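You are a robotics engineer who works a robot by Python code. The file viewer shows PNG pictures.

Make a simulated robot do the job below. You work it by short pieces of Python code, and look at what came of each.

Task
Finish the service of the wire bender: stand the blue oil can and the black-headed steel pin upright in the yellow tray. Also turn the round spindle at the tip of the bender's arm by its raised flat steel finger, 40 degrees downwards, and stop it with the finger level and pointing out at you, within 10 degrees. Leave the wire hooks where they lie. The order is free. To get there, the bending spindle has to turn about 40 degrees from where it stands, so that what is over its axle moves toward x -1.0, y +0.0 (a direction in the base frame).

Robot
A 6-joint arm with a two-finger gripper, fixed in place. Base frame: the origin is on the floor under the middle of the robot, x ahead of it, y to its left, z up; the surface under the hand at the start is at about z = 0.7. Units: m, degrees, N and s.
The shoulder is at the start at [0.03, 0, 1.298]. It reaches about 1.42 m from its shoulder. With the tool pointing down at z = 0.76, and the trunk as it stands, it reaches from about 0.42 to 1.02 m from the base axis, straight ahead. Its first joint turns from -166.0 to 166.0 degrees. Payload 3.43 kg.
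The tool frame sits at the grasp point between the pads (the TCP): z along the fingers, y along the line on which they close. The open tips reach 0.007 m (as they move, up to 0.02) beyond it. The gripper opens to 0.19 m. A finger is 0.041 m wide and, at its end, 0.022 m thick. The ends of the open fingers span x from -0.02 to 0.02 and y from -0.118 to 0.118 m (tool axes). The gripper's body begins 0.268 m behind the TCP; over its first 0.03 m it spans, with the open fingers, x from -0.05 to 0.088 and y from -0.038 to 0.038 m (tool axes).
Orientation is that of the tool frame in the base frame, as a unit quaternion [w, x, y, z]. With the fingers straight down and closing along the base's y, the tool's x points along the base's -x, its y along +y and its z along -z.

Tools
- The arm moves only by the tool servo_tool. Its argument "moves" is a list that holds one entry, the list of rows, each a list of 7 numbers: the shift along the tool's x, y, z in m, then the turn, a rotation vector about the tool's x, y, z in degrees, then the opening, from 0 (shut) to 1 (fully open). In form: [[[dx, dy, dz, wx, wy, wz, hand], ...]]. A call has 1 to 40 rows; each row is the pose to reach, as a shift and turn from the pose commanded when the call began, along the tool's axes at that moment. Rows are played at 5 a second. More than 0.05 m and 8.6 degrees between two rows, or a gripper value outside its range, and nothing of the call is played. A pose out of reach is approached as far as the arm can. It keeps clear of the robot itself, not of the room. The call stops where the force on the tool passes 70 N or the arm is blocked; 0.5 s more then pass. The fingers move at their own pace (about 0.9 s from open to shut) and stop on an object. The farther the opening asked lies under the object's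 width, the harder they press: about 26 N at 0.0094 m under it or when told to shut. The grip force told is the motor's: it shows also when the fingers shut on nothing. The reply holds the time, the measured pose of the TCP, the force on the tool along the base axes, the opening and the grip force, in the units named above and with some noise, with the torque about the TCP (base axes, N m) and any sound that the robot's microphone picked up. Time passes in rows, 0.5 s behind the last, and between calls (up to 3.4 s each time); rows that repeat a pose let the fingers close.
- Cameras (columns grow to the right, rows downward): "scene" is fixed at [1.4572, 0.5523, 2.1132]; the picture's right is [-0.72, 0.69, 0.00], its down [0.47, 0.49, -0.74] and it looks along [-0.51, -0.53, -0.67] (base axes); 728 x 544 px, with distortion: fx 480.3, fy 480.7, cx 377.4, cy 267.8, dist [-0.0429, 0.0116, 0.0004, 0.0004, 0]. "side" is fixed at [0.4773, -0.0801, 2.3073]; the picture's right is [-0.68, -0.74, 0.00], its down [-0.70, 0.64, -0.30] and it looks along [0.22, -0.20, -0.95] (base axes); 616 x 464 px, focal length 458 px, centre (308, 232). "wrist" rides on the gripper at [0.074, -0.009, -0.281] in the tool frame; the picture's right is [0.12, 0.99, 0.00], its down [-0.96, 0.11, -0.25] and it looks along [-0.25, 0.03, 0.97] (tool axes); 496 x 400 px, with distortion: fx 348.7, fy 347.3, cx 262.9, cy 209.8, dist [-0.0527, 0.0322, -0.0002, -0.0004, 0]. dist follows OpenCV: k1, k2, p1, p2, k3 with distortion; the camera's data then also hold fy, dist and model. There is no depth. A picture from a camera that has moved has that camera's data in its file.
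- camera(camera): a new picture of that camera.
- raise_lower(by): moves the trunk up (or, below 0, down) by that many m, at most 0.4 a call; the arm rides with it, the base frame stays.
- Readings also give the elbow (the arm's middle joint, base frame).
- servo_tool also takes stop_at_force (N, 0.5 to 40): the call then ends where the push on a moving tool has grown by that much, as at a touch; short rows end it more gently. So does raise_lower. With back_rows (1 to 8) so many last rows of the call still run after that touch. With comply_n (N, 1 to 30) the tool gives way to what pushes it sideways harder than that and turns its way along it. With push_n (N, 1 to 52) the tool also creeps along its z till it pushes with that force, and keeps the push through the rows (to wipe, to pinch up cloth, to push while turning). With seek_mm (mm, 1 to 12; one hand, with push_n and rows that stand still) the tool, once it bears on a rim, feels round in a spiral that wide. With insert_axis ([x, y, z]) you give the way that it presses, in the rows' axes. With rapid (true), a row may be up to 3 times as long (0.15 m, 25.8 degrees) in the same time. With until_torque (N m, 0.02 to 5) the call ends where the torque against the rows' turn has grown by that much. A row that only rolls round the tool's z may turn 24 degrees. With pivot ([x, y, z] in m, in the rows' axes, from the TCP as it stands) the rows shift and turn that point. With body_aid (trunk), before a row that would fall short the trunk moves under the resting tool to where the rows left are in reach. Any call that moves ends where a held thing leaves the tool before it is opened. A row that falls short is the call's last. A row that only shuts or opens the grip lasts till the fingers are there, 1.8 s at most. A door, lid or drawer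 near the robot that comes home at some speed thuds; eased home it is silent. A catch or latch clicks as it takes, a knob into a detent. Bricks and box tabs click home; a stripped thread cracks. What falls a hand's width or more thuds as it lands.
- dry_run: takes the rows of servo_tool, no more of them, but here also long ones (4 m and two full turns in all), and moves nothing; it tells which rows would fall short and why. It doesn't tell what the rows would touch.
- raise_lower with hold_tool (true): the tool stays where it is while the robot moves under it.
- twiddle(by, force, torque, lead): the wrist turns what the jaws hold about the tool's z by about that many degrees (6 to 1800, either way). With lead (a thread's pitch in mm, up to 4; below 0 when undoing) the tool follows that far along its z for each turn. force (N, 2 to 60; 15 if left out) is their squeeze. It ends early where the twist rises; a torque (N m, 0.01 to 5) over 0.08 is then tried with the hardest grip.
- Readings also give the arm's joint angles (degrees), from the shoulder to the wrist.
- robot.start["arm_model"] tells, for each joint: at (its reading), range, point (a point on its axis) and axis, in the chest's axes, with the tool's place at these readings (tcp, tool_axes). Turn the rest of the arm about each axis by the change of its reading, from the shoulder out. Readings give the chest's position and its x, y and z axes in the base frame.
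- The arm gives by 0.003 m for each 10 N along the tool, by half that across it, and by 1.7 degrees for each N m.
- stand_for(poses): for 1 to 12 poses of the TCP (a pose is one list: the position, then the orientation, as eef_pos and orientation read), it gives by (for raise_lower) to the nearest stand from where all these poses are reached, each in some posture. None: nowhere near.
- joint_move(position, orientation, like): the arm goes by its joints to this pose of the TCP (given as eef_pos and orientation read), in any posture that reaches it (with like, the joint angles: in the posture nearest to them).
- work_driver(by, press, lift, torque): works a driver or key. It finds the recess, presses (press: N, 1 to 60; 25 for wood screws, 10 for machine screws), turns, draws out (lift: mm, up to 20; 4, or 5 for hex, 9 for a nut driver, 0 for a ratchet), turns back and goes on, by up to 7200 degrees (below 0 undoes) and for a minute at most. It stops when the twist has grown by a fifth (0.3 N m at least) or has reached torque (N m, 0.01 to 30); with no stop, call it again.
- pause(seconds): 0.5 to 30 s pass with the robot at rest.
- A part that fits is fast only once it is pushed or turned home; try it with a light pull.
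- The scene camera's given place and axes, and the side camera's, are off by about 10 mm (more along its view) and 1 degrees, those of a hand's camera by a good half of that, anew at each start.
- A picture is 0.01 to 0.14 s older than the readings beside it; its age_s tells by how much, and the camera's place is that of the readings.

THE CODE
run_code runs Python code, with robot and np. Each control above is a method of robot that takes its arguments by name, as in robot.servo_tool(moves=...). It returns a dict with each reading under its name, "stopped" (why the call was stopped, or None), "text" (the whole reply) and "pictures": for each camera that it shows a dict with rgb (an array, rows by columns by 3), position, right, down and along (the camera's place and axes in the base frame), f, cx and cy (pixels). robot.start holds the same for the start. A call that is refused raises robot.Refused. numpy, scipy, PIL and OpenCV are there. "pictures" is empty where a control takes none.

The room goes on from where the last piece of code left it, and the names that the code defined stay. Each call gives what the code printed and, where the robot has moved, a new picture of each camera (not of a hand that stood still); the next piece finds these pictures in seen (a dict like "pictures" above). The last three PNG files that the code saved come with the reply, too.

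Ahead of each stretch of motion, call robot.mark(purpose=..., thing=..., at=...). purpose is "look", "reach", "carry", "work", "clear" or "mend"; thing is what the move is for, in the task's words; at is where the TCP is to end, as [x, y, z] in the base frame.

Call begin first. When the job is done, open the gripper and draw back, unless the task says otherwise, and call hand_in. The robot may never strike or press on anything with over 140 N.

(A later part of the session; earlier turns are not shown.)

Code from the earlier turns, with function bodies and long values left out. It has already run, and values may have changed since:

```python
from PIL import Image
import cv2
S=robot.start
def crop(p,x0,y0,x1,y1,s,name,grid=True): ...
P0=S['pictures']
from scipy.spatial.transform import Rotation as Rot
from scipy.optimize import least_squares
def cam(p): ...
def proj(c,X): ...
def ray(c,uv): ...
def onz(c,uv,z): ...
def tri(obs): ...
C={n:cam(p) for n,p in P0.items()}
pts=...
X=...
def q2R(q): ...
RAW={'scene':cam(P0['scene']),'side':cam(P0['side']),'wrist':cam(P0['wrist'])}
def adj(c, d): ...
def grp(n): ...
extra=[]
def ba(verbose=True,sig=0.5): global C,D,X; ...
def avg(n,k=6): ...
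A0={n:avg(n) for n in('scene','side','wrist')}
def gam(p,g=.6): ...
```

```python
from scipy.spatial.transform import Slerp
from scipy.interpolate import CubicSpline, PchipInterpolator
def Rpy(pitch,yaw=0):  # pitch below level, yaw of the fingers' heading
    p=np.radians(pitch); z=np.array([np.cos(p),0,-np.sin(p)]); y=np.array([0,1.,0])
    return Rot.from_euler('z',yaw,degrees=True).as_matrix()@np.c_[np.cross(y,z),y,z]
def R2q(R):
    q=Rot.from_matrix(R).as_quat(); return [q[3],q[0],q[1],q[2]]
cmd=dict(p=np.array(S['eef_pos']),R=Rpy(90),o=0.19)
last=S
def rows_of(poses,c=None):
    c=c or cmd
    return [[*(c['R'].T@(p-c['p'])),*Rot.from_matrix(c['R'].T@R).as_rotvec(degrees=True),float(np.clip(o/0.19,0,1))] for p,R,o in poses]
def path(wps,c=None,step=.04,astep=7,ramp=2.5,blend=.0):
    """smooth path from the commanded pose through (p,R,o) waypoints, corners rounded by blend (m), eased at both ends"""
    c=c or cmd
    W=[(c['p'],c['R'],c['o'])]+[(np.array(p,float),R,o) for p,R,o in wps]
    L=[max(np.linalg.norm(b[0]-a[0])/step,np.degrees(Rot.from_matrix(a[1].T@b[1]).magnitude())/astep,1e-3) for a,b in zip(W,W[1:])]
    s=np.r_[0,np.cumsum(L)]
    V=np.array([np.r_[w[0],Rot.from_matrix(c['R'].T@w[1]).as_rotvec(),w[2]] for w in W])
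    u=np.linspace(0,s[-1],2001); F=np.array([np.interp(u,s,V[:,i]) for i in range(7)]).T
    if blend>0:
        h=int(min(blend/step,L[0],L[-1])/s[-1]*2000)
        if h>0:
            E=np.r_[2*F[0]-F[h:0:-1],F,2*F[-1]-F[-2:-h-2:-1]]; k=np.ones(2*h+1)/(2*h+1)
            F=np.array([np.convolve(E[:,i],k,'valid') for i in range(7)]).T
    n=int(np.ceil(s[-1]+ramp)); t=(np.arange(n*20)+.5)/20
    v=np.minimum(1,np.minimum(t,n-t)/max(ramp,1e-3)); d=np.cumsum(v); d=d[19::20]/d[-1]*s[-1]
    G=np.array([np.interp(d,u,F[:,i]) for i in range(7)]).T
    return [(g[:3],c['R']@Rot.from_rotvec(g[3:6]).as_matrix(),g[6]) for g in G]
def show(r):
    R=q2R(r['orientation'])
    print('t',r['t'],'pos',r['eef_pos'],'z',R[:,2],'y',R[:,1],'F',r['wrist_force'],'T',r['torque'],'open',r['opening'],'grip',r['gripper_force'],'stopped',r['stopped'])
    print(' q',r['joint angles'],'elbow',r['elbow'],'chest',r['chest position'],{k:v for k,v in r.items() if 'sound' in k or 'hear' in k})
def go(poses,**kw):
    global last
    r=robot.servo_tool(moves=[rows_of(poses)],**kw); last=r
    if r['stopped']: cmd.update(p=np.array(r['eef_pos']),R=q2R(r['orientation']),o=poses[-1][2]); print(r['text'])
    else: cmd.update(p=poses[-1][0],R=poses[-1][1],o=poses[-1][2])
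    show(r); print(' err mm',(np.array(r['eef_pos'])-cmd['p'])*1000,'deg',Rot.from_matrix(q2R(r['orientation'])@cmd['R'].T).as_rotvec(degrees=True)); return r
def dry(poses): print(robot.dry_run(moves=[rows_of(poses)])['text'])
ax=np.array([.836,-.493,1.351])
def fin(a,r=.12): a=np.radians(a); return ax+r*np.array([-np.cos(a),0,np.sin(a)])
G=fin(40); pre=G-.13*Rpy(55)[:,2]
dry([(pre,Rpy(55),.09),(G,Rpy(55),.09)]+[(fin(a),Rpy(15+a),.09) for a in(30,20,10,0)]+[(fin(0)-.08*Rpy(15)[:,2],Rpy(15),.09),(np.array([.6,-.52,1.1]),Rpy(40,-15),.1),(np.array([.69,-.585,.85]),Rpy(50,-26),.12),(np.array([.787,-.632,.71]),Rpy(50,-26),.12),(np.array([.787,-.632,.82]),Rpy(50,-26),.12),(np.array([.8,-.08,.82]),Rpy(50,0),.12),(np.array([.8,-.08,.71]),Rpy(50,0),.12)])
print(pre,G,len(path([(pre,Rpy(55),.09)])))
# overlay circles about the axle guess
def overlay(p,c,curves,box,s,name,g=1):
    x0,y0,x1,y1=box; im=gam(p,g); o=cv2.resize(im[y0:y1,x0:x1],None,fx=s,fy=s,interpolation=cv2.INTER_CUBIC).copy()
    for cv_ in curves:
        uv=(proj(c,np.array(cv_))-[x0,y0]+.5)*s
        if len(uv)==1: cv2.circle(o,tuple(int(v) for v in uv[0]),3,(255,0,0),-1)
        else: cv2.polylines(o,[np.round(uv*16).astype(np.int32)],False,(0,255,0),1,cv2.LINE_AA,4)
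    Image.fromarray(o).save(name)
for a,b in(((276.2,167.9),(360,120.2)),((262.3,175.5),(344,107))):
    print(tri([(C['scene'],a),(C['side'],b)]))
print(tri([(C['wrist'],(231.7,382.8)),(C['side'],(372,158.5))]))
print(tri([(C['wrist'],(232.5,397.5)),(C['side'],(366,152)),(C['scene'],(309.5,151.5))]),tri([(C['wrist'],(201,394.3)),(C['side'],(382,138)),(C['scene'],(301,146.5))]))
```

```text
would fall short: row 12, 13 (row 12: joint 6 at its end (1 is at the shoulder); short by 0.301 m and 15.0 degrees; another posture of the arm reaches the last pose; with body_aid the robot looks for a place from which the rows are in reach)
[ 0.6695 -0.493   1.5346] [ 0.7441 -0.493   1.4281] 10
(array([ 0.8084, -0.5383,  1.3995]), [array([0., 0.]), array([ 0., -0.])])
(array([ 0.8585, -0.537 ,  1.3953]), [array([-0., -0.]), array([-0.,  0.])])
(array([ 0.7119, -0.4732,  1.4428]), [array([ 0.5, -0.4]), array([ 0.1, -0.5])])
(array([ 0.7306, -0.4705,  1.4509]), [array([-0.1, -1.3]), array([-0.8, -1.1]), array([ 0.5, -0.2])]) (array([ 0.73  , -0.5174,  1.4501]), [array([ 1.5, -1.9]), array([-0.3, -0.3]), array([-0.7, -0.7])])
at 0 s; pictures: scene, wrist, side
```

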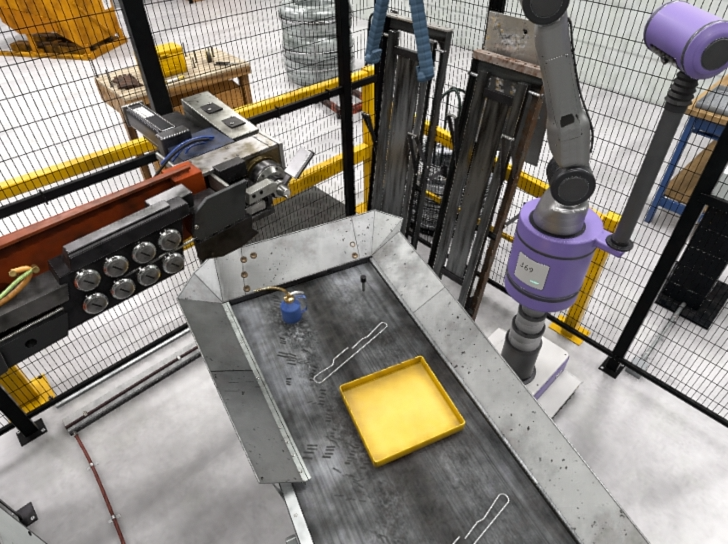

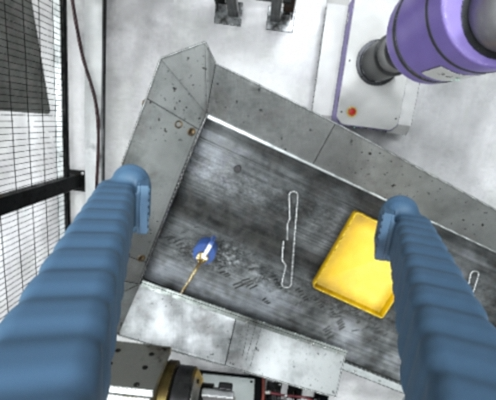

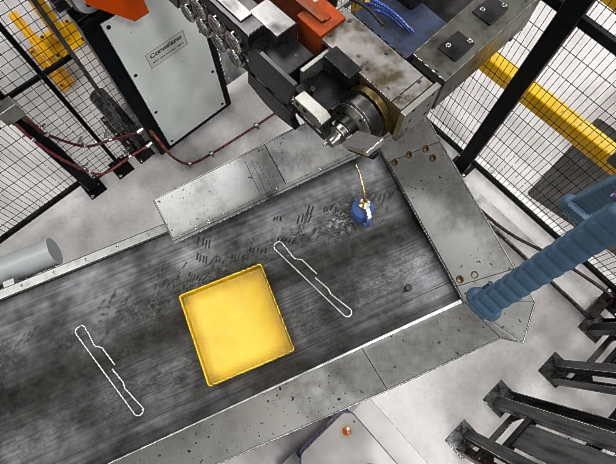

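```python
AM=S['arm_model']; idx=[0,1,3,4,5,6]
q0=np.array(AM['at'])[idx]; PT=np.array(AM['point'])[idx]; AX=np.array(AM['axis'])[idx]; AX/=np.linalg.norm(AX,axis=1)[:,None]; RG=np.array(AM['range'])[idx]
chest=np.array(S['chest position'])
def fk(q,ch=None,full=False):
    ch=chest if ch is None else ch
    R=np.eye(3);t=np.zeros(3);J=[];A=[]
    for i in range(6):
        J.append(R@PT[i]+t+ch);A.append(R@AX[i])
        Ri=Rot.from_rotvec(AX[i]*np.radians(q[i]-q0[i])).as_matrix(); t=t+R@(PT[i]-Ri@PT[i]); R=R@Ri
    p=R@np.array(AM['tcp'])+t+ch; Rt=R@np.array(AM['tool_axes']).T
    return (p,Rt,np.array(J),np.array(A)) if full else (p,Rt)
def ik(p,R,q,ch=None):
    q=np.array(q,float)
    for it in range(40):
        pp,RR,J,A=fk(q,ch,True); e=np.r_[p-pp,Rot.from_matrix(R@RR.T).as_rotvec()]
        if np.linalg.norm(e)<1e-5: break
        Jm=np.r_[np.cross(A,pp-J).T,A.T]; dq=np.degrees(Jm.T@np.linalg.solve(Jm@Jm.T+1e-5*np.eye(6),e)); q+=dq*min(1,15/np.abs(dq).max())
    return q,np.linalg.norm(e)
def sim(poses,q=None,every=1,ch=None):
    q=np.array(last['joint angles'])[idx] if q is None else q
    for i,(p,R,o) in enumerate(poses):
        qn,e=ik(p,R,q,ch); J=fk(qn,ch,True)[2]
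        if i%every==0 or i==len(poses)-1: print(i,np.round(p,3),np.round(qn),'dq',round(np.abs(qn-q).max()),'elb',np.round(J[2],2),'wr',np.round(J[4],2),'LIM' if ((qn<RG[:,0])|(qn>RG[:,1])).any() else '', 'FAIL' if e>1e-3 else '')
        q=qn
    return q
def st(p,R,o=.1): return dict(p=np.array(p,float),R=R,o=o)
q1=sim(path([(pre,Rpy(55),.09),(G,Rpy(55),.09)]),every=3)
q2=sim([(fin(a),Rpy(15+a),.09) for a in(30,20,10,0)],q1)
for pit in (55,60,65,70):
    print('pitch',pit)
    can=np.array([.787,-.632,.71]); Rc=Rpy(pit,-26)
    pp=path([(fin(0)-.08*Rpy(15)[:,2],Rpy(20),.09),(np.array([.60,-.52,1.15]),Rpy(45,-15),.1),(can-.15*Rc[:,2],Rc,.12),(can,Rc,.12)],c=st(fin(0),Rpy(15)),blend=.05)
    q3=sim(pp,q2,every=4)
```

```text
0 [ 0.396 -0.463  1.615] [ 52.  16.  52.   1. 111. -52.] dq 1 elb [ 0.15 -0.16  1.83] wr [ 0.39 -0.46  2.03]  
3 [ 0.485 -0.473  1.588] [ 52.  16.  58.  10.  98. -50.] dq 5 elb [ 0.15 -0.16  1.83] wr [ 0.4  -0.47  1.99]  
6 [ 0.591 -0.485  1.558] [ 52.  16.  67.  20.  82. -52.] dq 6 elb [ 0.15 -0.16  1.83] wr [ 0.41 -0.48  1.93]  
9 [ 0.686 -0.493  1.511] [ 50.  18.  75.  29.  66. -57.] dq 4 elb [ 0.17 -0.16  1.83] wr [ 0.45 -0.49  1.85]  
12 [ 0.74  -0.493  1.434] [ 46.  22.  79.  29.  57. -58.] dq 2 elb [ 0.2  -0.18  1.81] wr [ 0.5  -0.49  1.77]  
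13 [ 0.744 -0.493  1.428] [ 46.  22.  79.  30.  57. -58.] dq 1 elb [ 0.21 -0.18  1.81] wr [ 0.51 -0.49  1.77]  
0 [ 0.732 -0.493  1.411] [ 50.  19.  93.  48.  47. -78.] dq 20 elb [ 0.17 -0.17  1.82] wr [ 0.44 -0.49  1.7 ]  
1 [ 0.723 -0.493  1.392] [  54.   18.  104.   71.   45. -103.] dq 26 elb [ 0.16 -0.18  1.82] wr [ 0.38 -0.49  1.63]  
2 [ 0.718 -0.493  1.372] [  58.   21.  113.   92.   50. -128.] dq 24 elb [ 0.16 -0.21  1.81] wr [ 0.34 -0.49  1.55]  
3 [ 0.716 -0.493  1.351] [  60.   26.  120.  107.   61. -146.] dq 19 elb [ 0.17 -0.25  1.79] wr [ 0.32 -0.49  1.46]  
pitch 55
0 [ 0.708 -0.493  1.353] [  60.   25.  120.  106.   61. -145.] dq 1 elb [ 0.17 -0.25  1.79] wr [ 0.31 -0.49  1.46]  
4 [ 0.627 -0.501  1.307] [  64.   20.  124.   96.   51. -138.] dq 5 elb [ 0.13 -0.21  1.82] wr [ 0.26 -0.48  1.5 ]  
8 [ 0.606 -0.521  1.155] [  57.   25.  126.  104.   31. -139.] dq 4 elb [ 0.18 -0.24  1.79] wr [ 0.31 -0.45  1.44]  
12 [ 0.649 -0.553  1.01 ] [  52.   39.  120.  125.   25. -153.] dq 5 elb [ 0.27 -0.31  1.71] wr [ 0.39 -0.46  1.32]  
16 [ 0.699 -0.587  0.866] [  47.   54.  109.  140.   21. -161.] dq 4 elb [ 0.36 -0.36  1.6 ] wr [ 0.48 -0.48  1.2 ]  
20 [ 0.771 -0.624  0.736] [  45.   69.   91.  140.   17. -157.] dq 5 elb [ 0.42 -0.38  1.46] wr [ 0.56 -0.52  1.08]  
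22 [ 0.787 -0.632  0.71 ] [  44.   72.   86.  138.   15. -154.] dq 1 elb [ 0.43 -0.39  1.43] wr [ 0.57 -0.53  1.05]  
pitch 60
0 [ 0.708 -0.493  1.353] [  60.   25.  120.  106.   61. -145.] dq 1 elb [ 0.17 -0.25  1.79] wr [ 0.31 -0.49  1.46]  
4 [ 0.627 -0.501  1.307] [  64.   20.  124.   96.   51. -138.] dq 5 elb [ 0.13 -0.21  1.82] wr [ 0.26 -0.48  1.5 ]  
8 [ 0.606 -0.521  1.155] [  57.   25.  126.  103.   31. -138.] dq 4 elb [ 0.18 -0.24  1.79] wr [ 0.32 -0.45  1.44]  
12 [ 0.653 -0.555  1.013] [  51.   39.  118.  117.   21. -144.] dq 4 elb [ 0.27 -0.3   1.71] wr [ 0.41 -0.47  1.34]  
16 [ 0.707 -0.591  0.872] [  46.   53.  104.  120.   13. -139.] dq 4 elb [ 0.36 -0.35  1.6 ] wr [ 0.51 -0.5   1.23]  
20 [ 0.773 -0.625  0.737] [  44.   68.   86.  110.    9. -126.] dq 5 elb [ 0.42 -0.38  1.46] wr [ 0.59 -0.53  1.1 ]  
22 [ 0.787 -0.632  0.71 ] [  43.   72.   82.  105.    9. -120.] dq 2 elb [ 0.43 -0.38  1.43] wr [ 0.6  -0.54  1.07]  
pitch 65
0 [ 0.708 -0.493  1.353] [  60.   25.  120.  106.   61. -145.] dq 1 elb [ 0.17 -0.25  1.79] wr [ 0.31 -0.49  1.46]  
4 [ 0.627 -0.501  1.307] [  64.   20.  124.   96.   51. -138.] dq 5 elb [ 0.13 -0.21  1.82] wr [ 0.26 -0.48  1.5 ]  
8 [ 0.606 -0.521  1.156] [  57.   25.  125.  103.   30. -137.] dq 5 elb [ 0.18 -0.24  1.79] wr [ 0.32 -0.45  1.44]  
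12 [ 0.657 -0.557  1.016] [  50.   38.  115.  107.   19. -133.] dq 4 elb [ 0.28 -0.3   1.72] wr [ 0.43 -0.48  1.35]  
16 [ 0.717 -0.596  0.877] [ 45.  53.  98.  71.  10. -89.] dq 19 elb [ 0.37 -0.34  1.6 ] wr [ 0.54 -0.52  1.25]  
20 [ 0.775 -0.626  0.738] [ 43.  69.  81.  47.  10. -62.] dq 4 elb [ 0.43 -0.37  1.46] wr [ 0.62 -0.55  1.11]  
22 [ 0.787 -0.632  0.71 ] [ 43.  72.  77.  44.  10. -59.] dq 1 elb [ 0.44 -0.38  1.43] wr [ 0.63 -0.56  1.09]  
pitch 70
0 [ 0.708 -0.493  1.353] [  60.   25.  120.  106.   61. -145.] dq 1 elb [ 0.17 -0.25  1.79] wr [ 0.31 -0.49  1.46]  
4 [ 0.627 -0.501  1.307] [  64.   20.  124.   96.   51. -138.] dq 5 elb [ 0.13 -0.21  1.82] wr [ 0.26 -0.48  1.5 ]  
8 [ 0.607 -0.521  1.156] [  57.   25.  125.  102.   30. -137.] dq 5 elb [ 0.18 -0.24  1.79] wr [ 0.32 -0.45  1.44]  
12 [ 0.662 -0.56   1.018] [  50.   38.  113.   93.   17. -118.] dq 8 elb [ 0.28 -0.3   1.72] wr [ 0.44 -0.48  1.36]  
16 [ 0.726 -0.6    0.882] [ 44.  54.  91.  30.  15. -47.] dq 19 elb [ 0.38 -0.34  1.59] wr [ 0.58 -0.53  1.26]  
20 [ 0.777 -0.627  0.739] [ 42.  70.  74.  18.  18. -33.] dq 4 elb [ 0.44 -0.37  1.45] wr [ 0.65 -0.57  1.13]  
22 [ 0.787 -0.632  0.71 ] [ 42.  73.  70.  18.  18. -32.] dq 1 elb [ 0.44 -0.37  1.42] wr [ 0.66 -0.57  1.1 ]
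at 0 s; pictures: none, as the robot has not moved
```

```python
pre=G-.11*Rpy(70)[:,2]
pp=path([(pre,Rpy(70),.09)])
q1=sim(pp+[(G,Rpy(70),.09)],every=5); q2=sim([(fin(a),Rpy(30+a),.09) for a in(30,20,10,0)],q1)
robot.mark(purpose="reach",thing="the spindle's flat steel finger",at=[float(v) for v in G])
r=go(pp); print(r['text'])
```

```text
0 [ 0.396 -0.463  1.615] [ 52.  17.  52.   0. 111. -52.] dq 1 elb [ 0.16 -0.16  1.83] wr [ 0.39 -0.46  2.03]  
5 [ 0.566 -0.48   1.569] [ 46.  23.  49.   8. 100. -44.] dq 3 elb [ 0.21 -0.19  1.8 ] wr [ 0.49 -0.48  1.98]  
10 [ 0.706 -0.493  1.532] [ 43.  30.  45.  13.  90. -41.] dq 1 elb [ 0.27 -0.22  1.77] wr [ 0.56 -0.49  1.92]  
11 [ 0.744 -0.493  1.428] [ 41.  30.  59.  13.  76. -42.] dq 14 elb [ 0.28 -0.21  1.77] wr [ 0.6  -0.49  1.82]  
0 [ 0.732 -0.493  1.411] [ 45.  23.  77.  24.  60. -53.] dq 18 elb [ 0.22 -0.19  1.8 ] wr [ 0.52 -0.49  1.77]  
1 [ 0.723 -0.493  1.392] [ 49.  20.  91.  40.  49. -71.] dq 18 elb [ 0.18 -0.18  1.82] wr [ 0.46 -0.49  1.71]  
2 [ 0.718 -0.493  1.372] [ 53.  19. 102.  63.  43. -95.] dq 24 elb [ 0.16 -0.18  1.82] wr [ 0.4  -0.49  1.64]  
3 [ 0.716 -0.493  1.351] [  56.   21.  111.   86.   46. -121.] dq 26 elb [ 0.16 -0.2   1.81] wr [ 0.36 -0.49  1.56]  
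t 3.4 pos [0.7039, -0.4943, 1.5338] z [ 0.3408  0.0003 -0.9402] y [-0.002   1.     -0.0003] F [0.3, -0.6, -0.7] T [0.0, -0.06, 0.01] open 0.0895 grip 0.1 stopped None
 q [42.8, 29.9, 0.0, 44.8, 13.3, 90.4, -41.0] elbow [0.2691, -0.2191, 1.7695] chest [-0.0003, 0.0004, 1.2949] {}
 err mm [-2.5525 -1.3     2.2993] deg [-0.0199  0.077   0.1128]
t: 3.4
eef_pos: [0.7039, -0.4943, 1.5338]
orientation: [0.173, -0.001, 0.985, 0.0]
wrist_force: [0.3, -0.6, -0.7]
torque: [0.0, -0.06, 0.01]
opening: 0.0895
gripper_force: 0.1
joint angles: [42.8, 29.9, 0.0, 44.8, 13.3, 90.4, -41.0]
elbow: [0.2691, -0.2191, 1.7695]
joints allow a turn about the tool's z of: [210.0, -130.0]
trunk travel left (down, up): [-0.275, 0.165]
chest position: [-0.0003, 0.0004, 1.2949]
chest axes: [[1.0, -0.0003, -0.0005], [0.0003, 1.0, 0.0001], [0.0005, -0.0001, 1.0]]
at 3 s; pictures: scene, wrist, side
```

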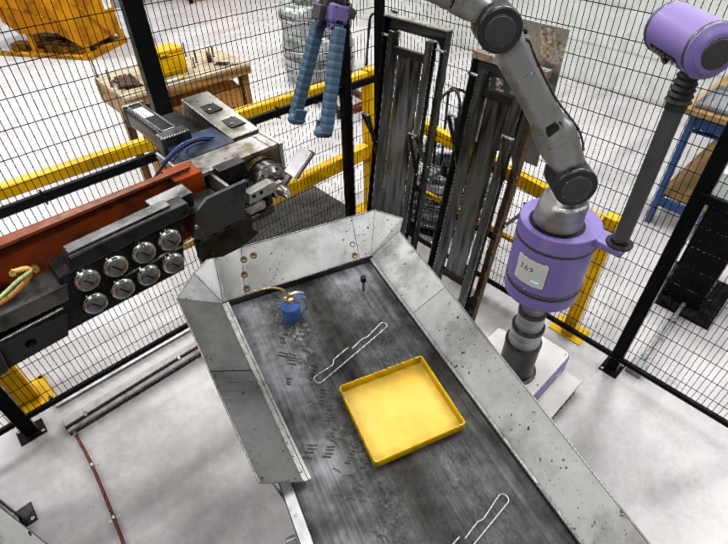

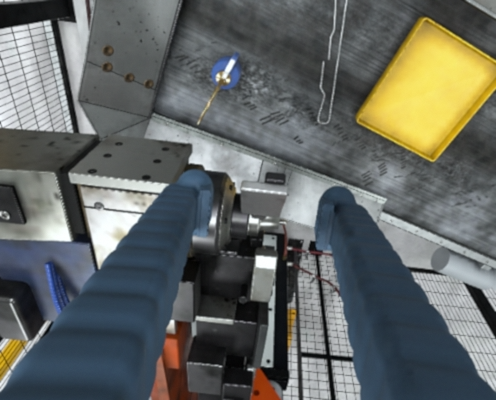

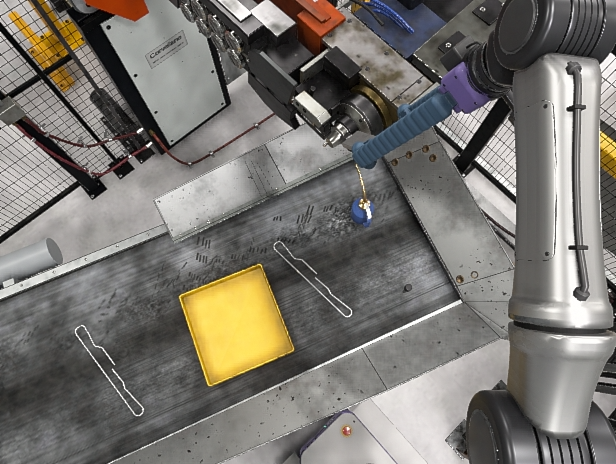

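```python
def avgw(k=6):
    rs=[robot.camera(camera='wrist') for _ in range(k)]
    ps=[r['pictures']['wrist'] for r in rs]
    p=dict(ps[-1]); p['rgb']=np.mean([q['rgb'].astype(float) for q in ps],0).round().astype(np.uint8)
    for key in('position','right','down','along'): p[key]=np.mean([q[key] for q in ps],0)
    print('cam sd',np.std([q['position'] for q in ps],0),[r.get('eef_pos') for r in rs]); return p
W1=avgw(); RAW['w1']=cam(W1); C['w1']=adj(RAW['w1'],D['wrist'])
crop(gam(W1,.8),200,160,320,270,9,'a.png')
crop(W1,80,20,260,140,6,'b.png')
crop(W1,305,0,496,175,6,'c.png')
for k in X: print(k,np.round(proj(C['w1'],X[k])[0],1))
```

```text
cam sd [0. 0. 0.] [None, None, None, None, None, None]
hA [342.  -11.3]
hB [322.6 123.4]
g1 [328.6  59.9]
g2 [323.5  62.3]
C1 [423.3  18.9]
C2 [356.7 121.4]
C3 [432.2 161.3]
C4 [506.9  72. ]
pintop [269.5 -54.8]
pinfoot [270.5 -52. ]
spout [198.6 122.2]
b1 [ 202.4 -117.5]
b2 [150.5  83.7]
b3 [131.2  77.5]
cap [223.   78.7]
sptip [284.7 219.5]
f_out_near [286.4 191.2]
f_out_far [243.5 186.6]
f_in_near [279.5 212.4]
f_in_far [242.2 208.4]
ring [ 182.6 -136.9]
b4 [109.3  67.1]
b5 [110.2  50.6]
K1 [ 133.7 -346.2]
K2 [ 212.8 -417.1]
K3 [ 234.7 -307.1]
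red [ 426.4 -120.5]
at 3 s; pictures: a.png, b.png, c.png
```

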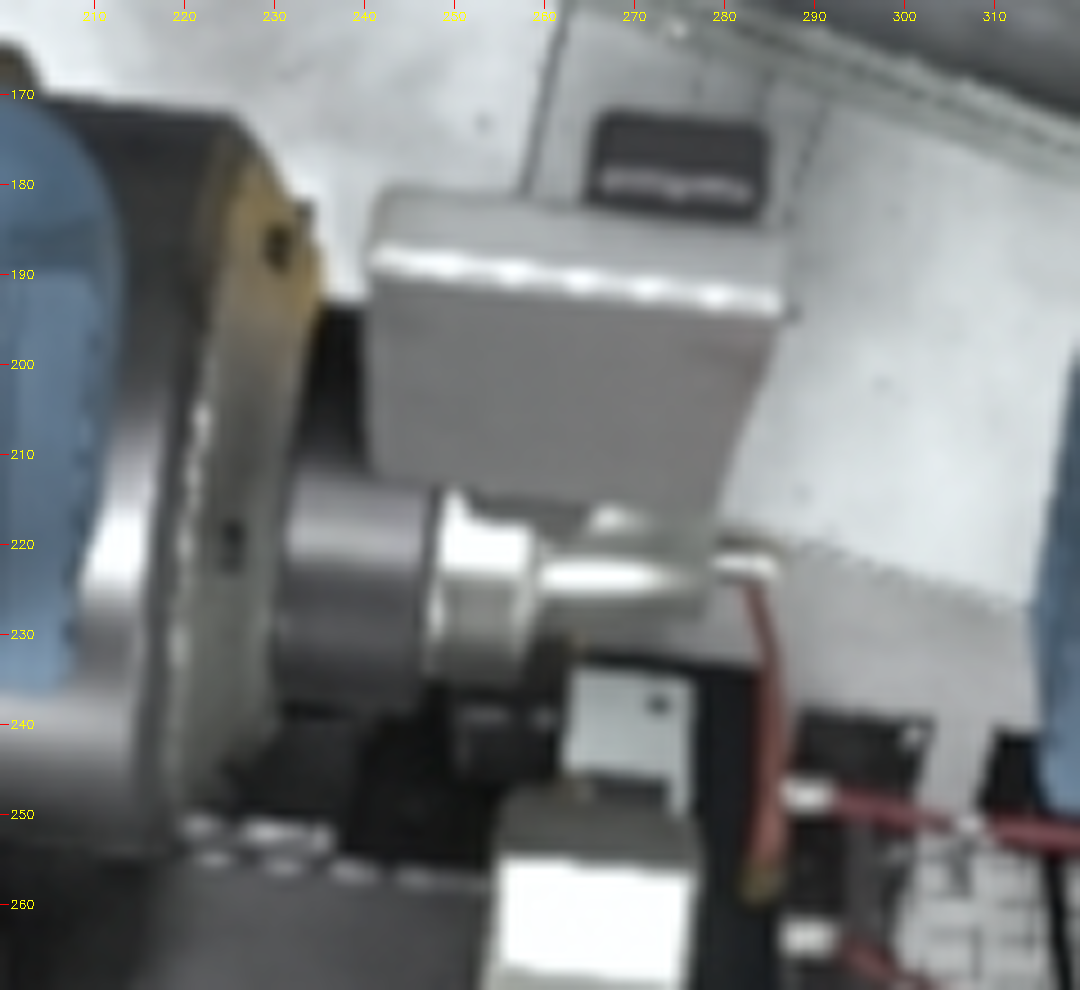

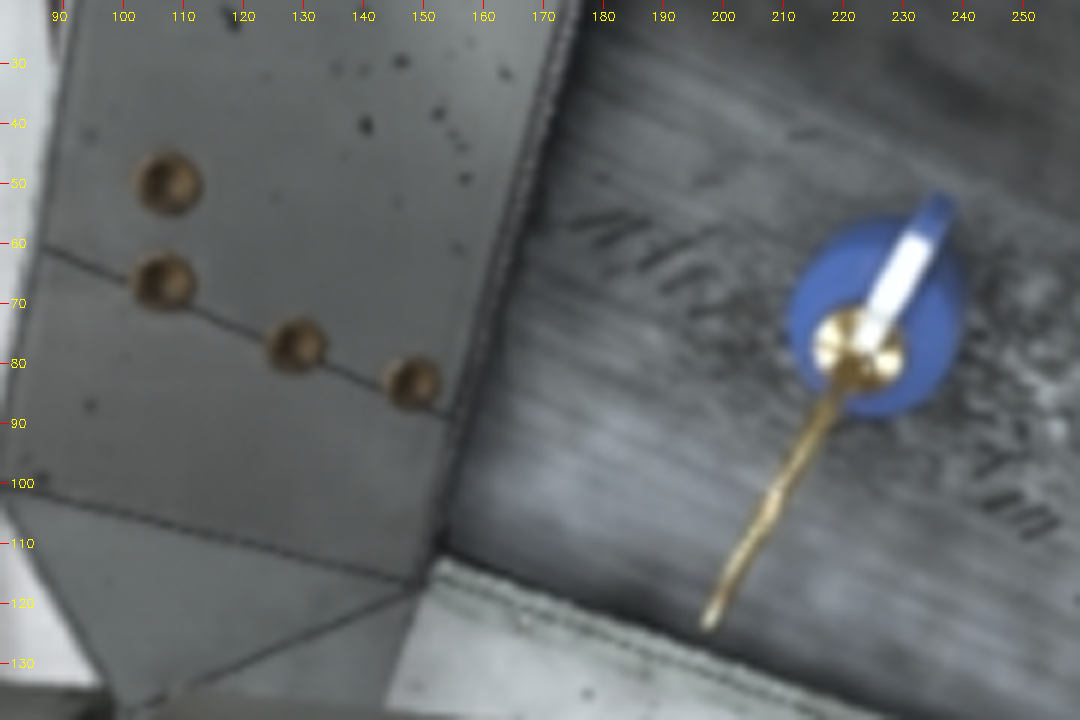

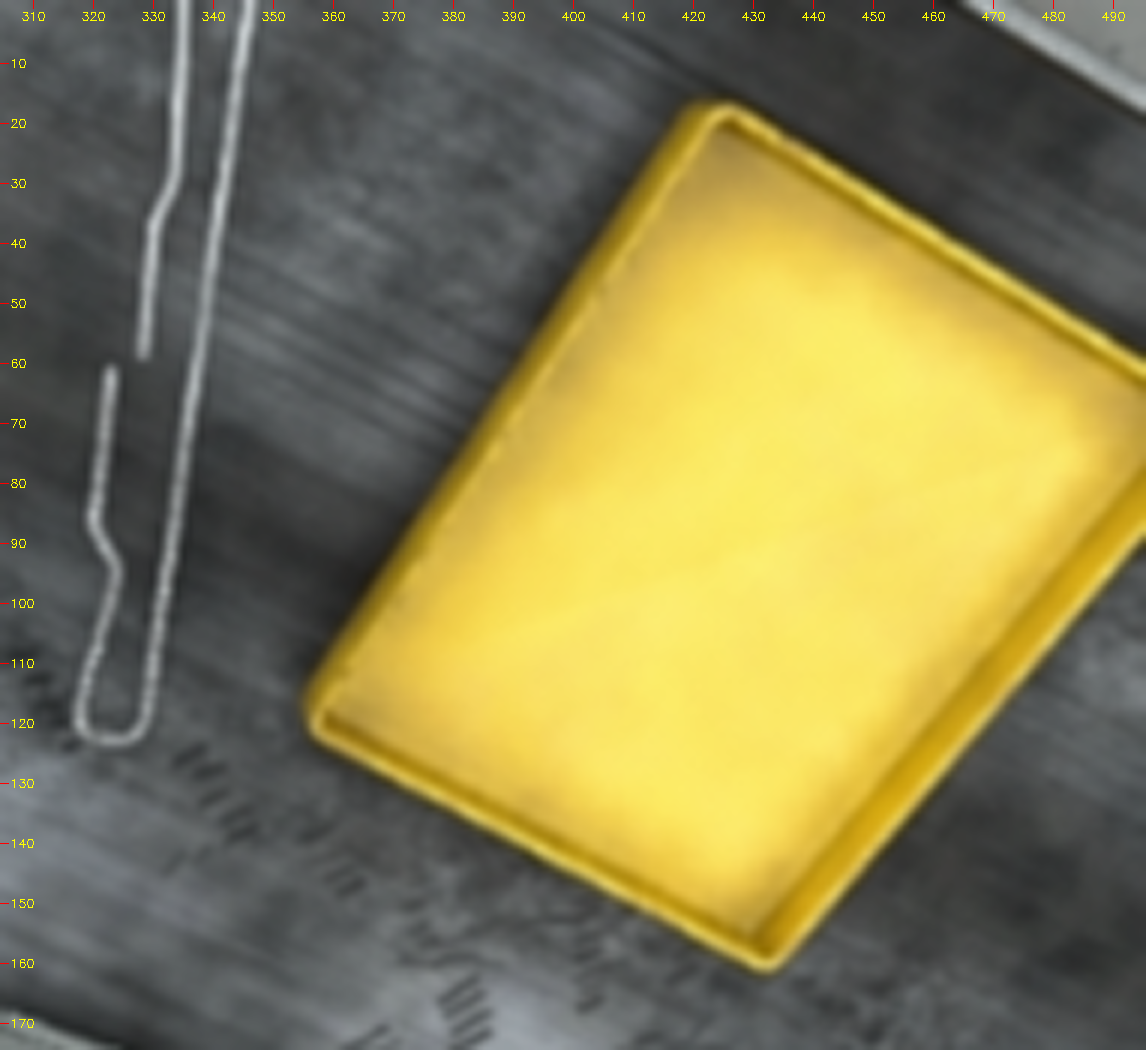

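```python
for k,uv in dict(f_out_near=(286.5,193),f_out_far=(240.7,188),f_in_near=(278.5,216.5),f_in_far=(241.5,212),sptip=(285.5,222.5),b5=(107.7,50),b4=(106.8,66.5),b3=(128.8,77),b2=(148.3,83.2),spout=(197.3,123.7),cap=(222.5,78),hB=(323,122.8),g1=(328.3,58.8),g2=(322.9,61),C1=(425,17.7),C2=(356.7,121),C3=(432.5,160.3)).items(): pts[k]['w1']=uv
pts['f_out_near'].update(wrist=(233,397.7),side=(365.5,152.3),scene=(310,151.3)); pts['f_out_far'].update(wrist=(200.5,394.3),side=(382.3,138),scene=(301,146))
pts['h1']=dict(scene=(276.2,167.9),side=(360,120.2),w1=(225.3,219.5)); pts['h0']=dict(wrist=(197.5,380.7),w1=(230.4,186.8)); pts['h2']=dict(scene=(262.3,175.5),side=(344,107))
pts['bar']=dict(wrist=(231.7,382.8),side=(372,158.5),w1=(284.7,173.5))
ba()
crop(gam(W1,.8),170,160,370,270,6,'a.png')
crop(gam(A0['wrist'],.8),100,155,430,275,4,'b.png')
S1={n:avg(n,4) for n in('scene','side')}
crop(S1['scene'],270,85,350,185,9,'c.png')
```

```text
scene [-0.8743 -0.3622 -0.0493] [-0.0014 -0.0032 -0.0035]
side [-0.421  -0.0169  0.4206] [ 0.0027 -0.0008  0.0141]
wrist [ 0.0701  0.3944 -0.2269] [ 0.0022 -0.0021  0.0008]
hA [ 0.5392 -0.3424  0.6912] sd [ 6.4  5.9 10.3] err 0.4
hB [ 0.9113 -0.3193  0.6912] sd [ 6.8  5.8 10.1] err 0.4
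g1 [ 0.7191 -0.3409  0.6909] sd [ 6.4  5.8 10.2] err 0.4
g2 [ 0.7275 -0.3545  0.6898] sd [ 6.5  5.8 10.2] err 0.4
C1 [ 0.5814 -0.1178  0.7254] sd [6.2 5.7 9.7] err 1.5
C2 [ 0.8794 -0.2232  0.726 ] sd [6.6 5.7 9.6] err 0.5
C3 [0.9786 0.0555 0.7258] sd [6.7 6.1 9.5] err 0.5
C4 [0.6823 0.1612 0.7261] sd [6.4 6.3 9.6] err 0.2
pintop [ 0.4719 -0.5406  0.7662] sd [ 6.1  6.1 10.7] err 0.5
pinfoot [ 0.4726 -0.5404  0.6881] sd [ 6.5  6.6 11.9] err 0.2
spout [ 0.8919 -0.6837  0.8682] sd [6.4 6.  9.5] err 2.1
b1 [ 0.3719 -0.7075  0.7223] sd [ 6.4  7.  11.9] err 0.3
b2 [ 0.8417 -0.8604  0.7247] sd [ 6.7  7.5 11.3] err 0.3
b3 [ 0.8197 -0.9034  0.7612] sd [ 6.6  7.6 11.1] err 0.2
cap [ 0.7838 -0.6313  0.796 ] sd [6.3 6.  9.9] err 0.5
sptip [ 0.8331 -0.4557  1.363 ] sd [4.7 3.9 5.5] err 0.4
f_out_near [ 0.7263 -0.4703  1.4586] sd [4.2 3.7 5.2] err 0.7
f_out_far [ 0.7263 -0.5188  1.4586] sd [4.2 3.8 5.2] err 0.7
f_in_near [ 0.7945 -0.4699  1.404 ] sd [4.5 3.9 5.3] err 0.9
f_in_far [ 0.7927 -0.518   1.4066] sd [4.5 3.9 5.4] err 0.3
ring [ 0.3514 -0.7437  0.7559] sd [ 6.3  7.1 11.8] err 0.1
b4 [ 0.7881 -0.9474  0.7979] sd [ 6.4  7.9 11.1] err 0.2
b5 [ 0.7439 -0.9372  0.8021] sd [ 6.3  7.9 11.2] err 0.1
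K1 [ 0.1699 -0.7845  0.8376] sd [ 6.5  7.4 12.1] err 0.3
K2 [ 0.1084 -0.6641  0.823 ] sd [ 6.7  6.8 12. ] err 0.1
K3 [ 0.1593 -0.6363  0.7842] sd [ 6.6  6.7 12. ] err 0.7
red [ 0.2184 -0.0749  0.23  ] sd [ 8.3  7.6 20.2] err 0.2
h1 [ 0.8054 -0.5379  1.41  ] sd [4.5 3.9 5.4] err 0.1
h0 [ 0.7785 -0.5374  1.3719] sd [5.9 4.  7.8] err 0.0
h2 [ 0.8553 -0.5372  1.4057] sd [4.7 4.1 5.5] err 0.0
bar [ 0.71   -0.4746  1.4463] sd [4.3 3.7 5.5] err 0.5
at 3 s; pictures: a.png, b.png, c.png
```

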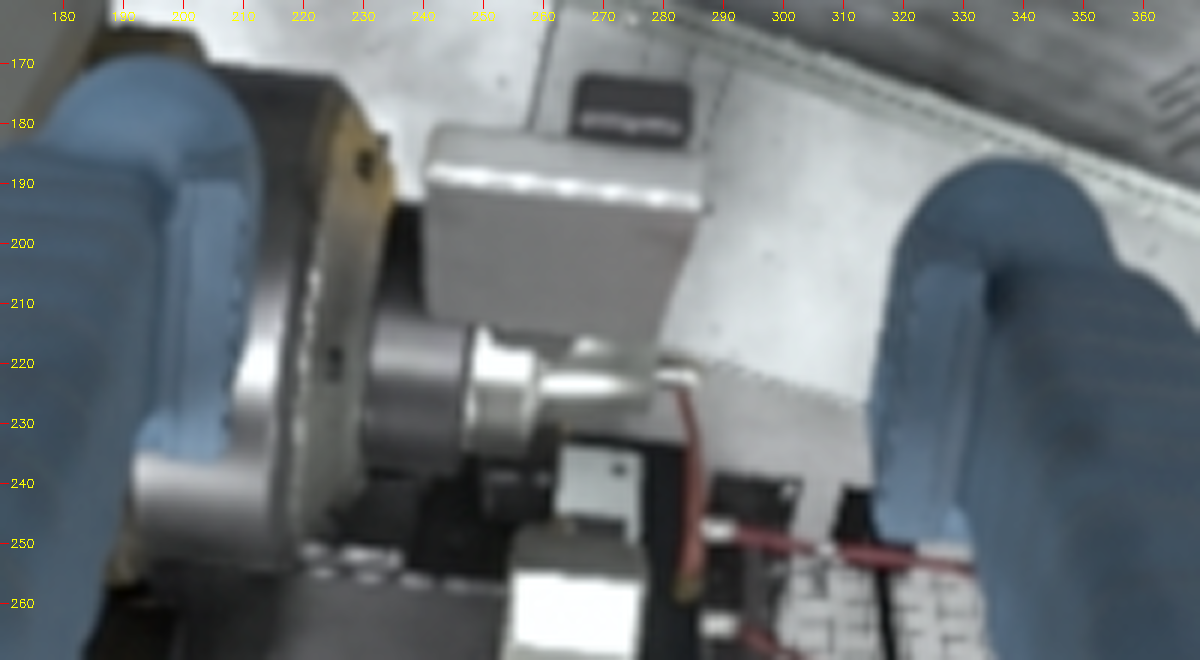

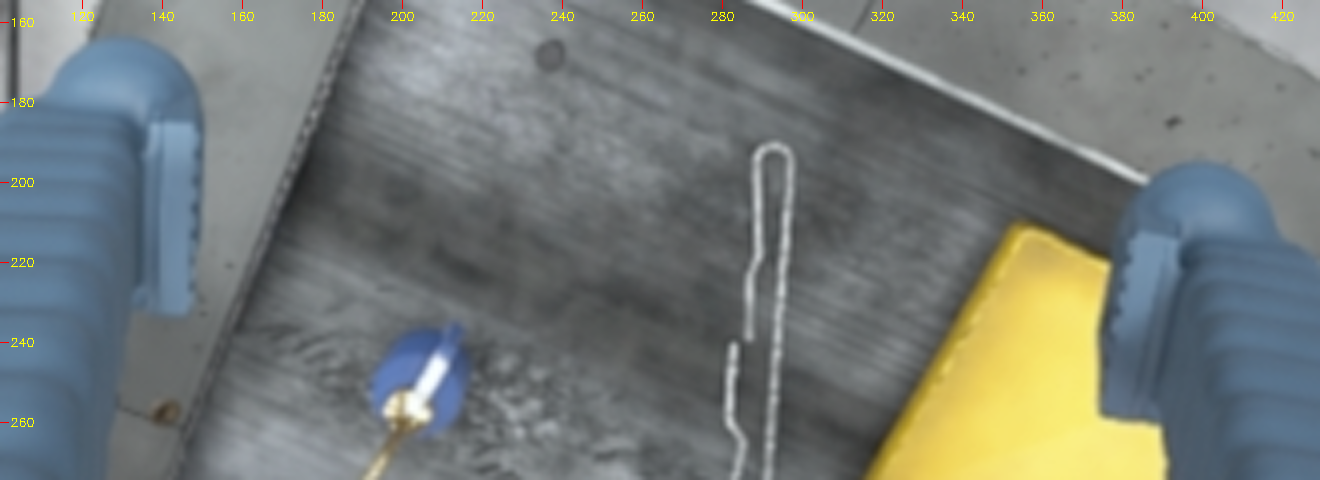

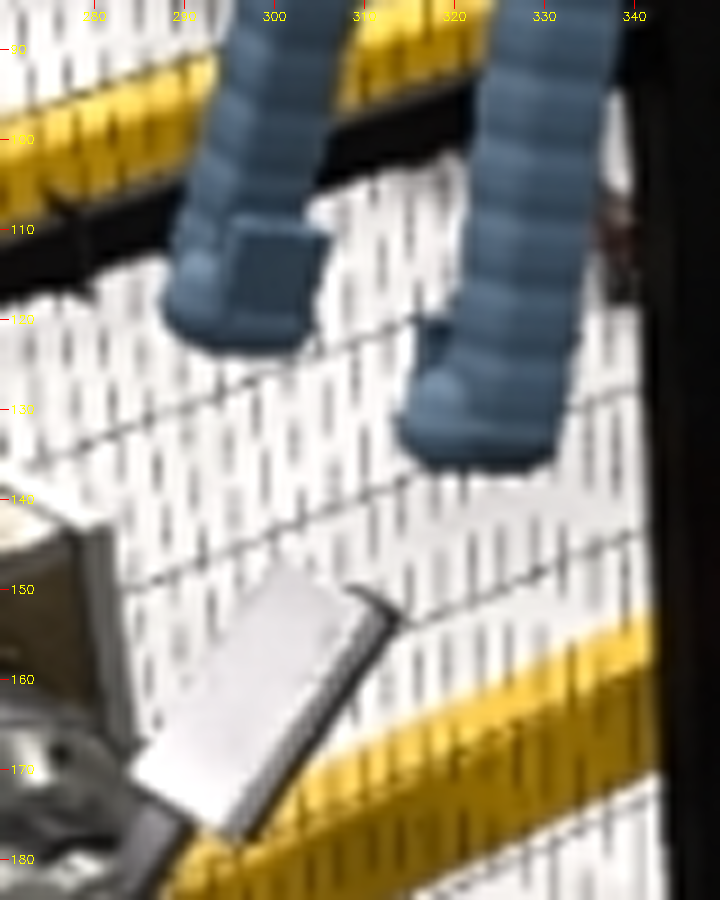

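```python
TOOL={'wrist':(np.array(S['eef_pos']),q2R(S['orientation'])),'w1':(np.array(last['eef_pos']),q2R(last['orientation']))}
def intool(n,P): p,R=TOOL[n]; return R.T@(P-p)
for n in TOOL: print(n,intool(n,RAW[n]['t']),RAW[n]['R']@TOOL[n][1])
print('padL',[intool('w1',tri([(C['w1'],(206.3,235.5)),(C['scene'],(295.3,108.8))])[0])],tri([(C['w1'],(206.3,235.5)),(C['scene'],(295.3,108.8))])[1])
def ony(c,n,uv,y):
    p,R=TOOL[n]; o=R.T@(c['t']-p); d=R.T@ray(c,uv); return o+d*(y-o[1])/d[1]
print(ony(C['scene'],'w1',(295.3,108.8),-.045),ony(C['scene'],'w1',(306.3,110.8),-.045),ony(C['scene'],'w1',(293.8,119.3),-.045),ony(C['scene'],'w1',(304.3,121.3),-.045))
print(ony(C['w1'],'w1',(206.3,235.5),-.045),ony(C['w1'],'w1',(316,249),.045))
print(ony(C['wrist'],'wrist',(146.3,232.5),-.095),ony(C['wrist'],'wrist',(374.7,258),.095))
def sym(n,a,b):
    def e(X,Cc):
        p,R=TOOL[n]; c=Cc[n]; o=R.T@(c['t']-p); out=[]
        for uv in(a,b):
            x=(uv[0]-c['cx'])/c['fx']; d=R.T@(c['R'].T@(RAW[n]['R']@ray(RAW[n],uv))); out.append(o+d*(-.025-o[2])/d[2])
        return [(out[0][1]+out[1][1])/2/.0007,(out[0][0]-out[1][0])/.0012]
    return e
for e in (sym('w1',(206.3,235.5),(316,249)),sym('wrist',(146.3,232.5),(374.7,258))): print(e(X,C))
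```

```text
wrist [ 0.0729 -0.008  -0.2825] [[ 0.1176  0.9931 -0.0025]
 [-0.963   0.1135 -0.2445]
 [-0.2425  0.0312  0.9696]]
w1 [ 0.0729 -0.0085 -0.2813] [[ 0.1201  0.9928  0.0017]
 [-0.9622  0.1169 -0.2461]
 [-0.2445  0.0279  0.9692]]
padL [array([-0.0185, -0.0441, -0.0214])] [array([-2.2,  2. ]), array([0.7, 0.5])]
[-0.0206 -0.045  -0.0223] [ 0.02   -0.045  -0.0188] [-0.0194 -0.045   0.0074] [ 0.0198 -0.045   0.0116]
[-0.0232 -0.045  -0.0029] [-0.0188  0.045  -0.0185]
[-0.0267 -0.095  -0.001 ] [-0.0211  0.095  -0.0189]
[np.float64(1.2777352183662865), np.float64(0.8965072423127117)]
[np.float64(3.7732566705590833), np.float64(0.7200711546752915)]
at 3 s; pictures: none, as the robot has not moved
```

```python
extra[:]=[sym('w1',(206.3,235.5),(316,249)),sym('wrist',(146.3,232.5),(374.7,258))]
pts['padL']=dict(w1=(206.3,235.5),scene=(295.3,108.8))
extra.append(lambda X,Cc:[(intool('w1',X['padL'])[1]+.045)/.002,(intool('w1',X['padL'])[0]+.0195)/.002])
ba(False)
for k in('h0','h1','h2','sptip','f_out_near','f_out_far','f_in_near','f_in_far','bar','hA','cap','pintop'): print(k,X[k])
m=(X['h1']+X['h2'])/2; d=X['h2']-X['h1']; L=np.linalg.norm(d); n=np.array([d[2],0,-d[0]])/L
ctr=m+n*L*.866; print(ctr,L,np.linalg.norm(ctr-X['h0']))
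def circ(c,y,r): a=np.linspace(0,2*np.pi,90); return np.c_[c[0]+r*np.cos(a),y+0*a,c[2]+r*np.sin(a)]
cs=[circ(ctr,ctr[1],.062),circ(ctr,-.578,.064),circ(ctr,-.513,.031),[[ctr[0],-.6,ctr[2]],[ctr[0],-.44,ctr[2]]]]
overlay(W1,C['w1'],cs,(180,155,310,265),8,'a.png',.7)
overlay(A0['side'],C['side'],cs,(310,80,400,165),11,'b.png',.7)
overlay(A0['scene'],C['scene'],cs,(240,140,320,210),12,'c.png',.7)
```

```text
scene [-0.8416 -0.2356 -0.1378] [-0.0014 -0.0027 -0.0029]
side [-0.5215 -0.0697  0.4411] [ 0.0016 -0.0015  0.0155]
wrist [ 0.093   0.5003 -0.1644] [ 0.0007 -0.0009  0.0018]
h0 [ 0.7812 -0.5396  1.3709]
h1 [ 0.8079 -0.5399  1.4093]
h2 [ 0.8576 -0.539   1.405 ]
sptip [ 0.8355 -0.4576  1.3622]
f_out_near [ 0.7287 -0.4721  1.4576]
f_out_far [ 0.7287 -0.5208  1.4577]
f_in_near [ 0.797  -0.4719  1.403 ]
f_in_far [ 0.7952 -0.52    1.4058]
bar [ 0.7124 -0.4765  1.4454]
hA [ 0.542  -0.3458  0.6884]
cap [ 0.7867 -0.6349  0.7939]
pintop [ 0.4745 -0.5443  0.7633]
[ 0.829  -0.5395  1.3641] 0.04992391303171082 0.048335118551385635
at 3 s; pictures: a.png, b.png, c.png
```

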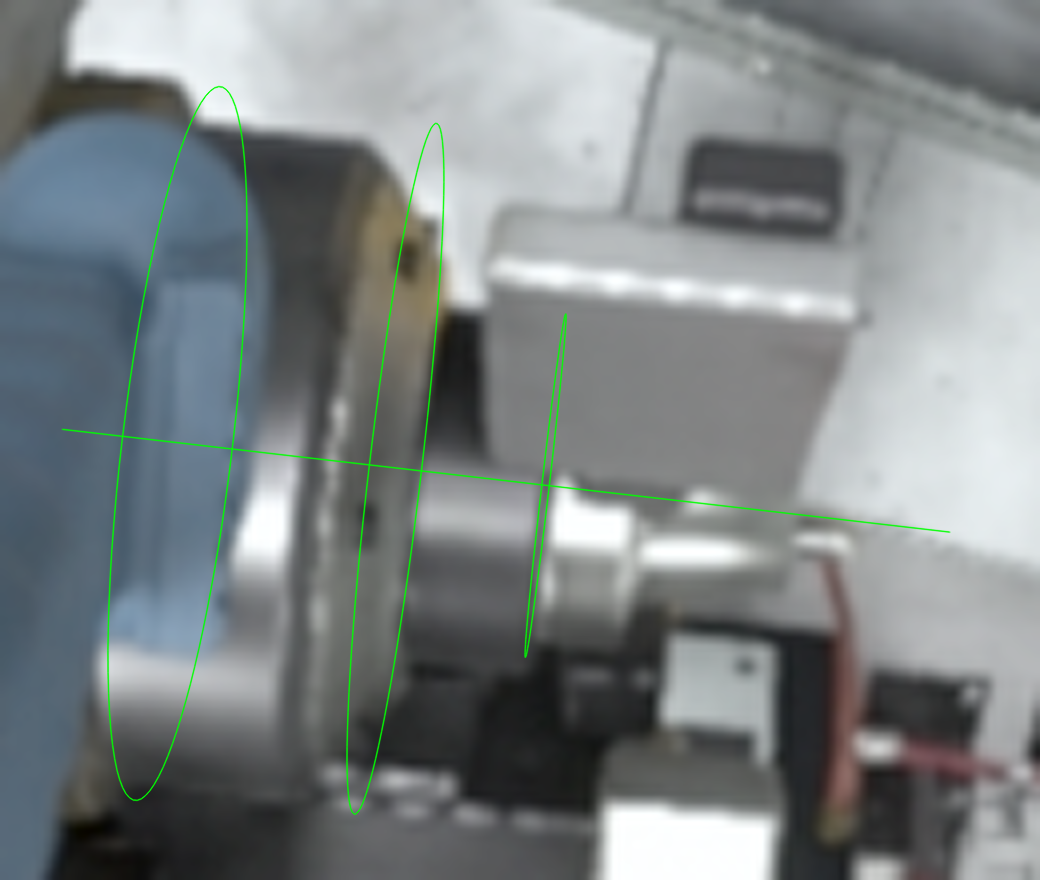

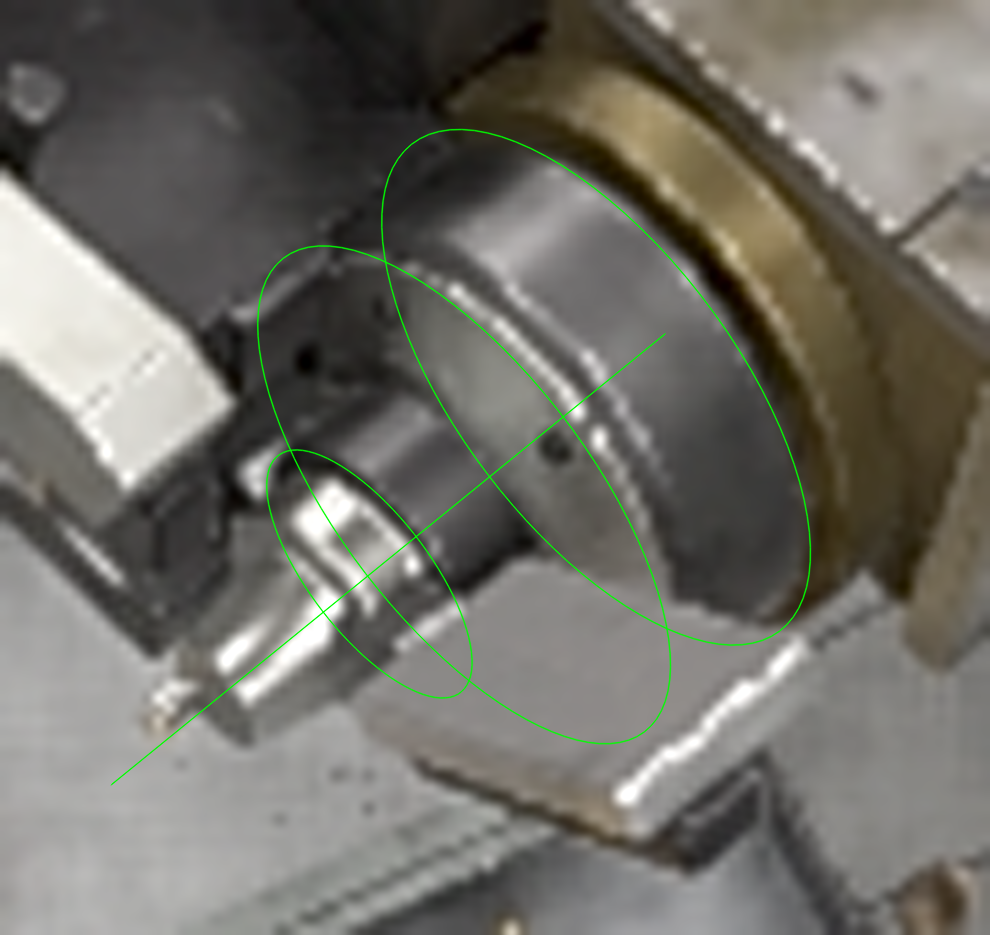

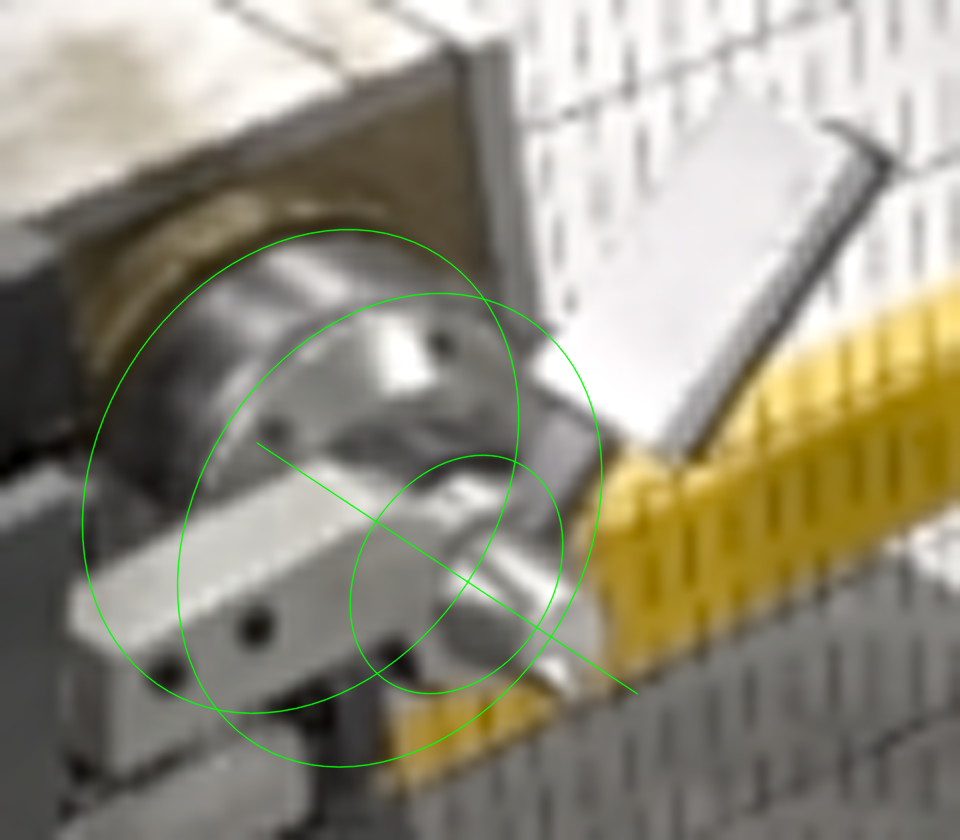

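```python
cmd['p']=cmd['p']+.7*(np.array(last['eef_pos'])-cmd['p'])
ax=np.array([.829,-.4962,1.3635])
def fin(a,r=.119,off=.003): a=np.radians(a); return ax+r*np.array([-np.cos(a),0,np.sin(a)])+off*np.array([np.sin(a),0,np.cos(a)])
G=fin(40); print(G,cmd['p'])
robot.mark(purpose="reach",thing="the spindle's flat steel finger",at=[float(v) for v in G])
pp=path([(G,Rpy(70),.072)],step=.025)
pp+=[(G,Rpy(70),.037)]*2
r=go(pp)
```

```text
[ 0.7398 -0.4962  1.4423] [ 0.7047 -0.4939  1.5331]
t 5.8 pos [0.74, -0.4966, 1.4421] z [ 0.3389  0.0046 -0.9408] y [-0.0046  1.      0.0033] F [-1.9, -1.5, 0.4] T [0.22, 0.09, 0.1] open 0.05 grip 26.1 stopped None
 q [41.1, 30.4, 0.0, 56.3, 13.4, 78.4, -42.2] elbow [0.2779, -0.218, 1.7648] chest [-0.0001, 0.0002, 1.2949] {}
 err mm [ 0.2309 -0.4    -0.1899] deg [0.1859 0.1898 0.2655]
at 6 s; pictures: scene, wrist, side
```

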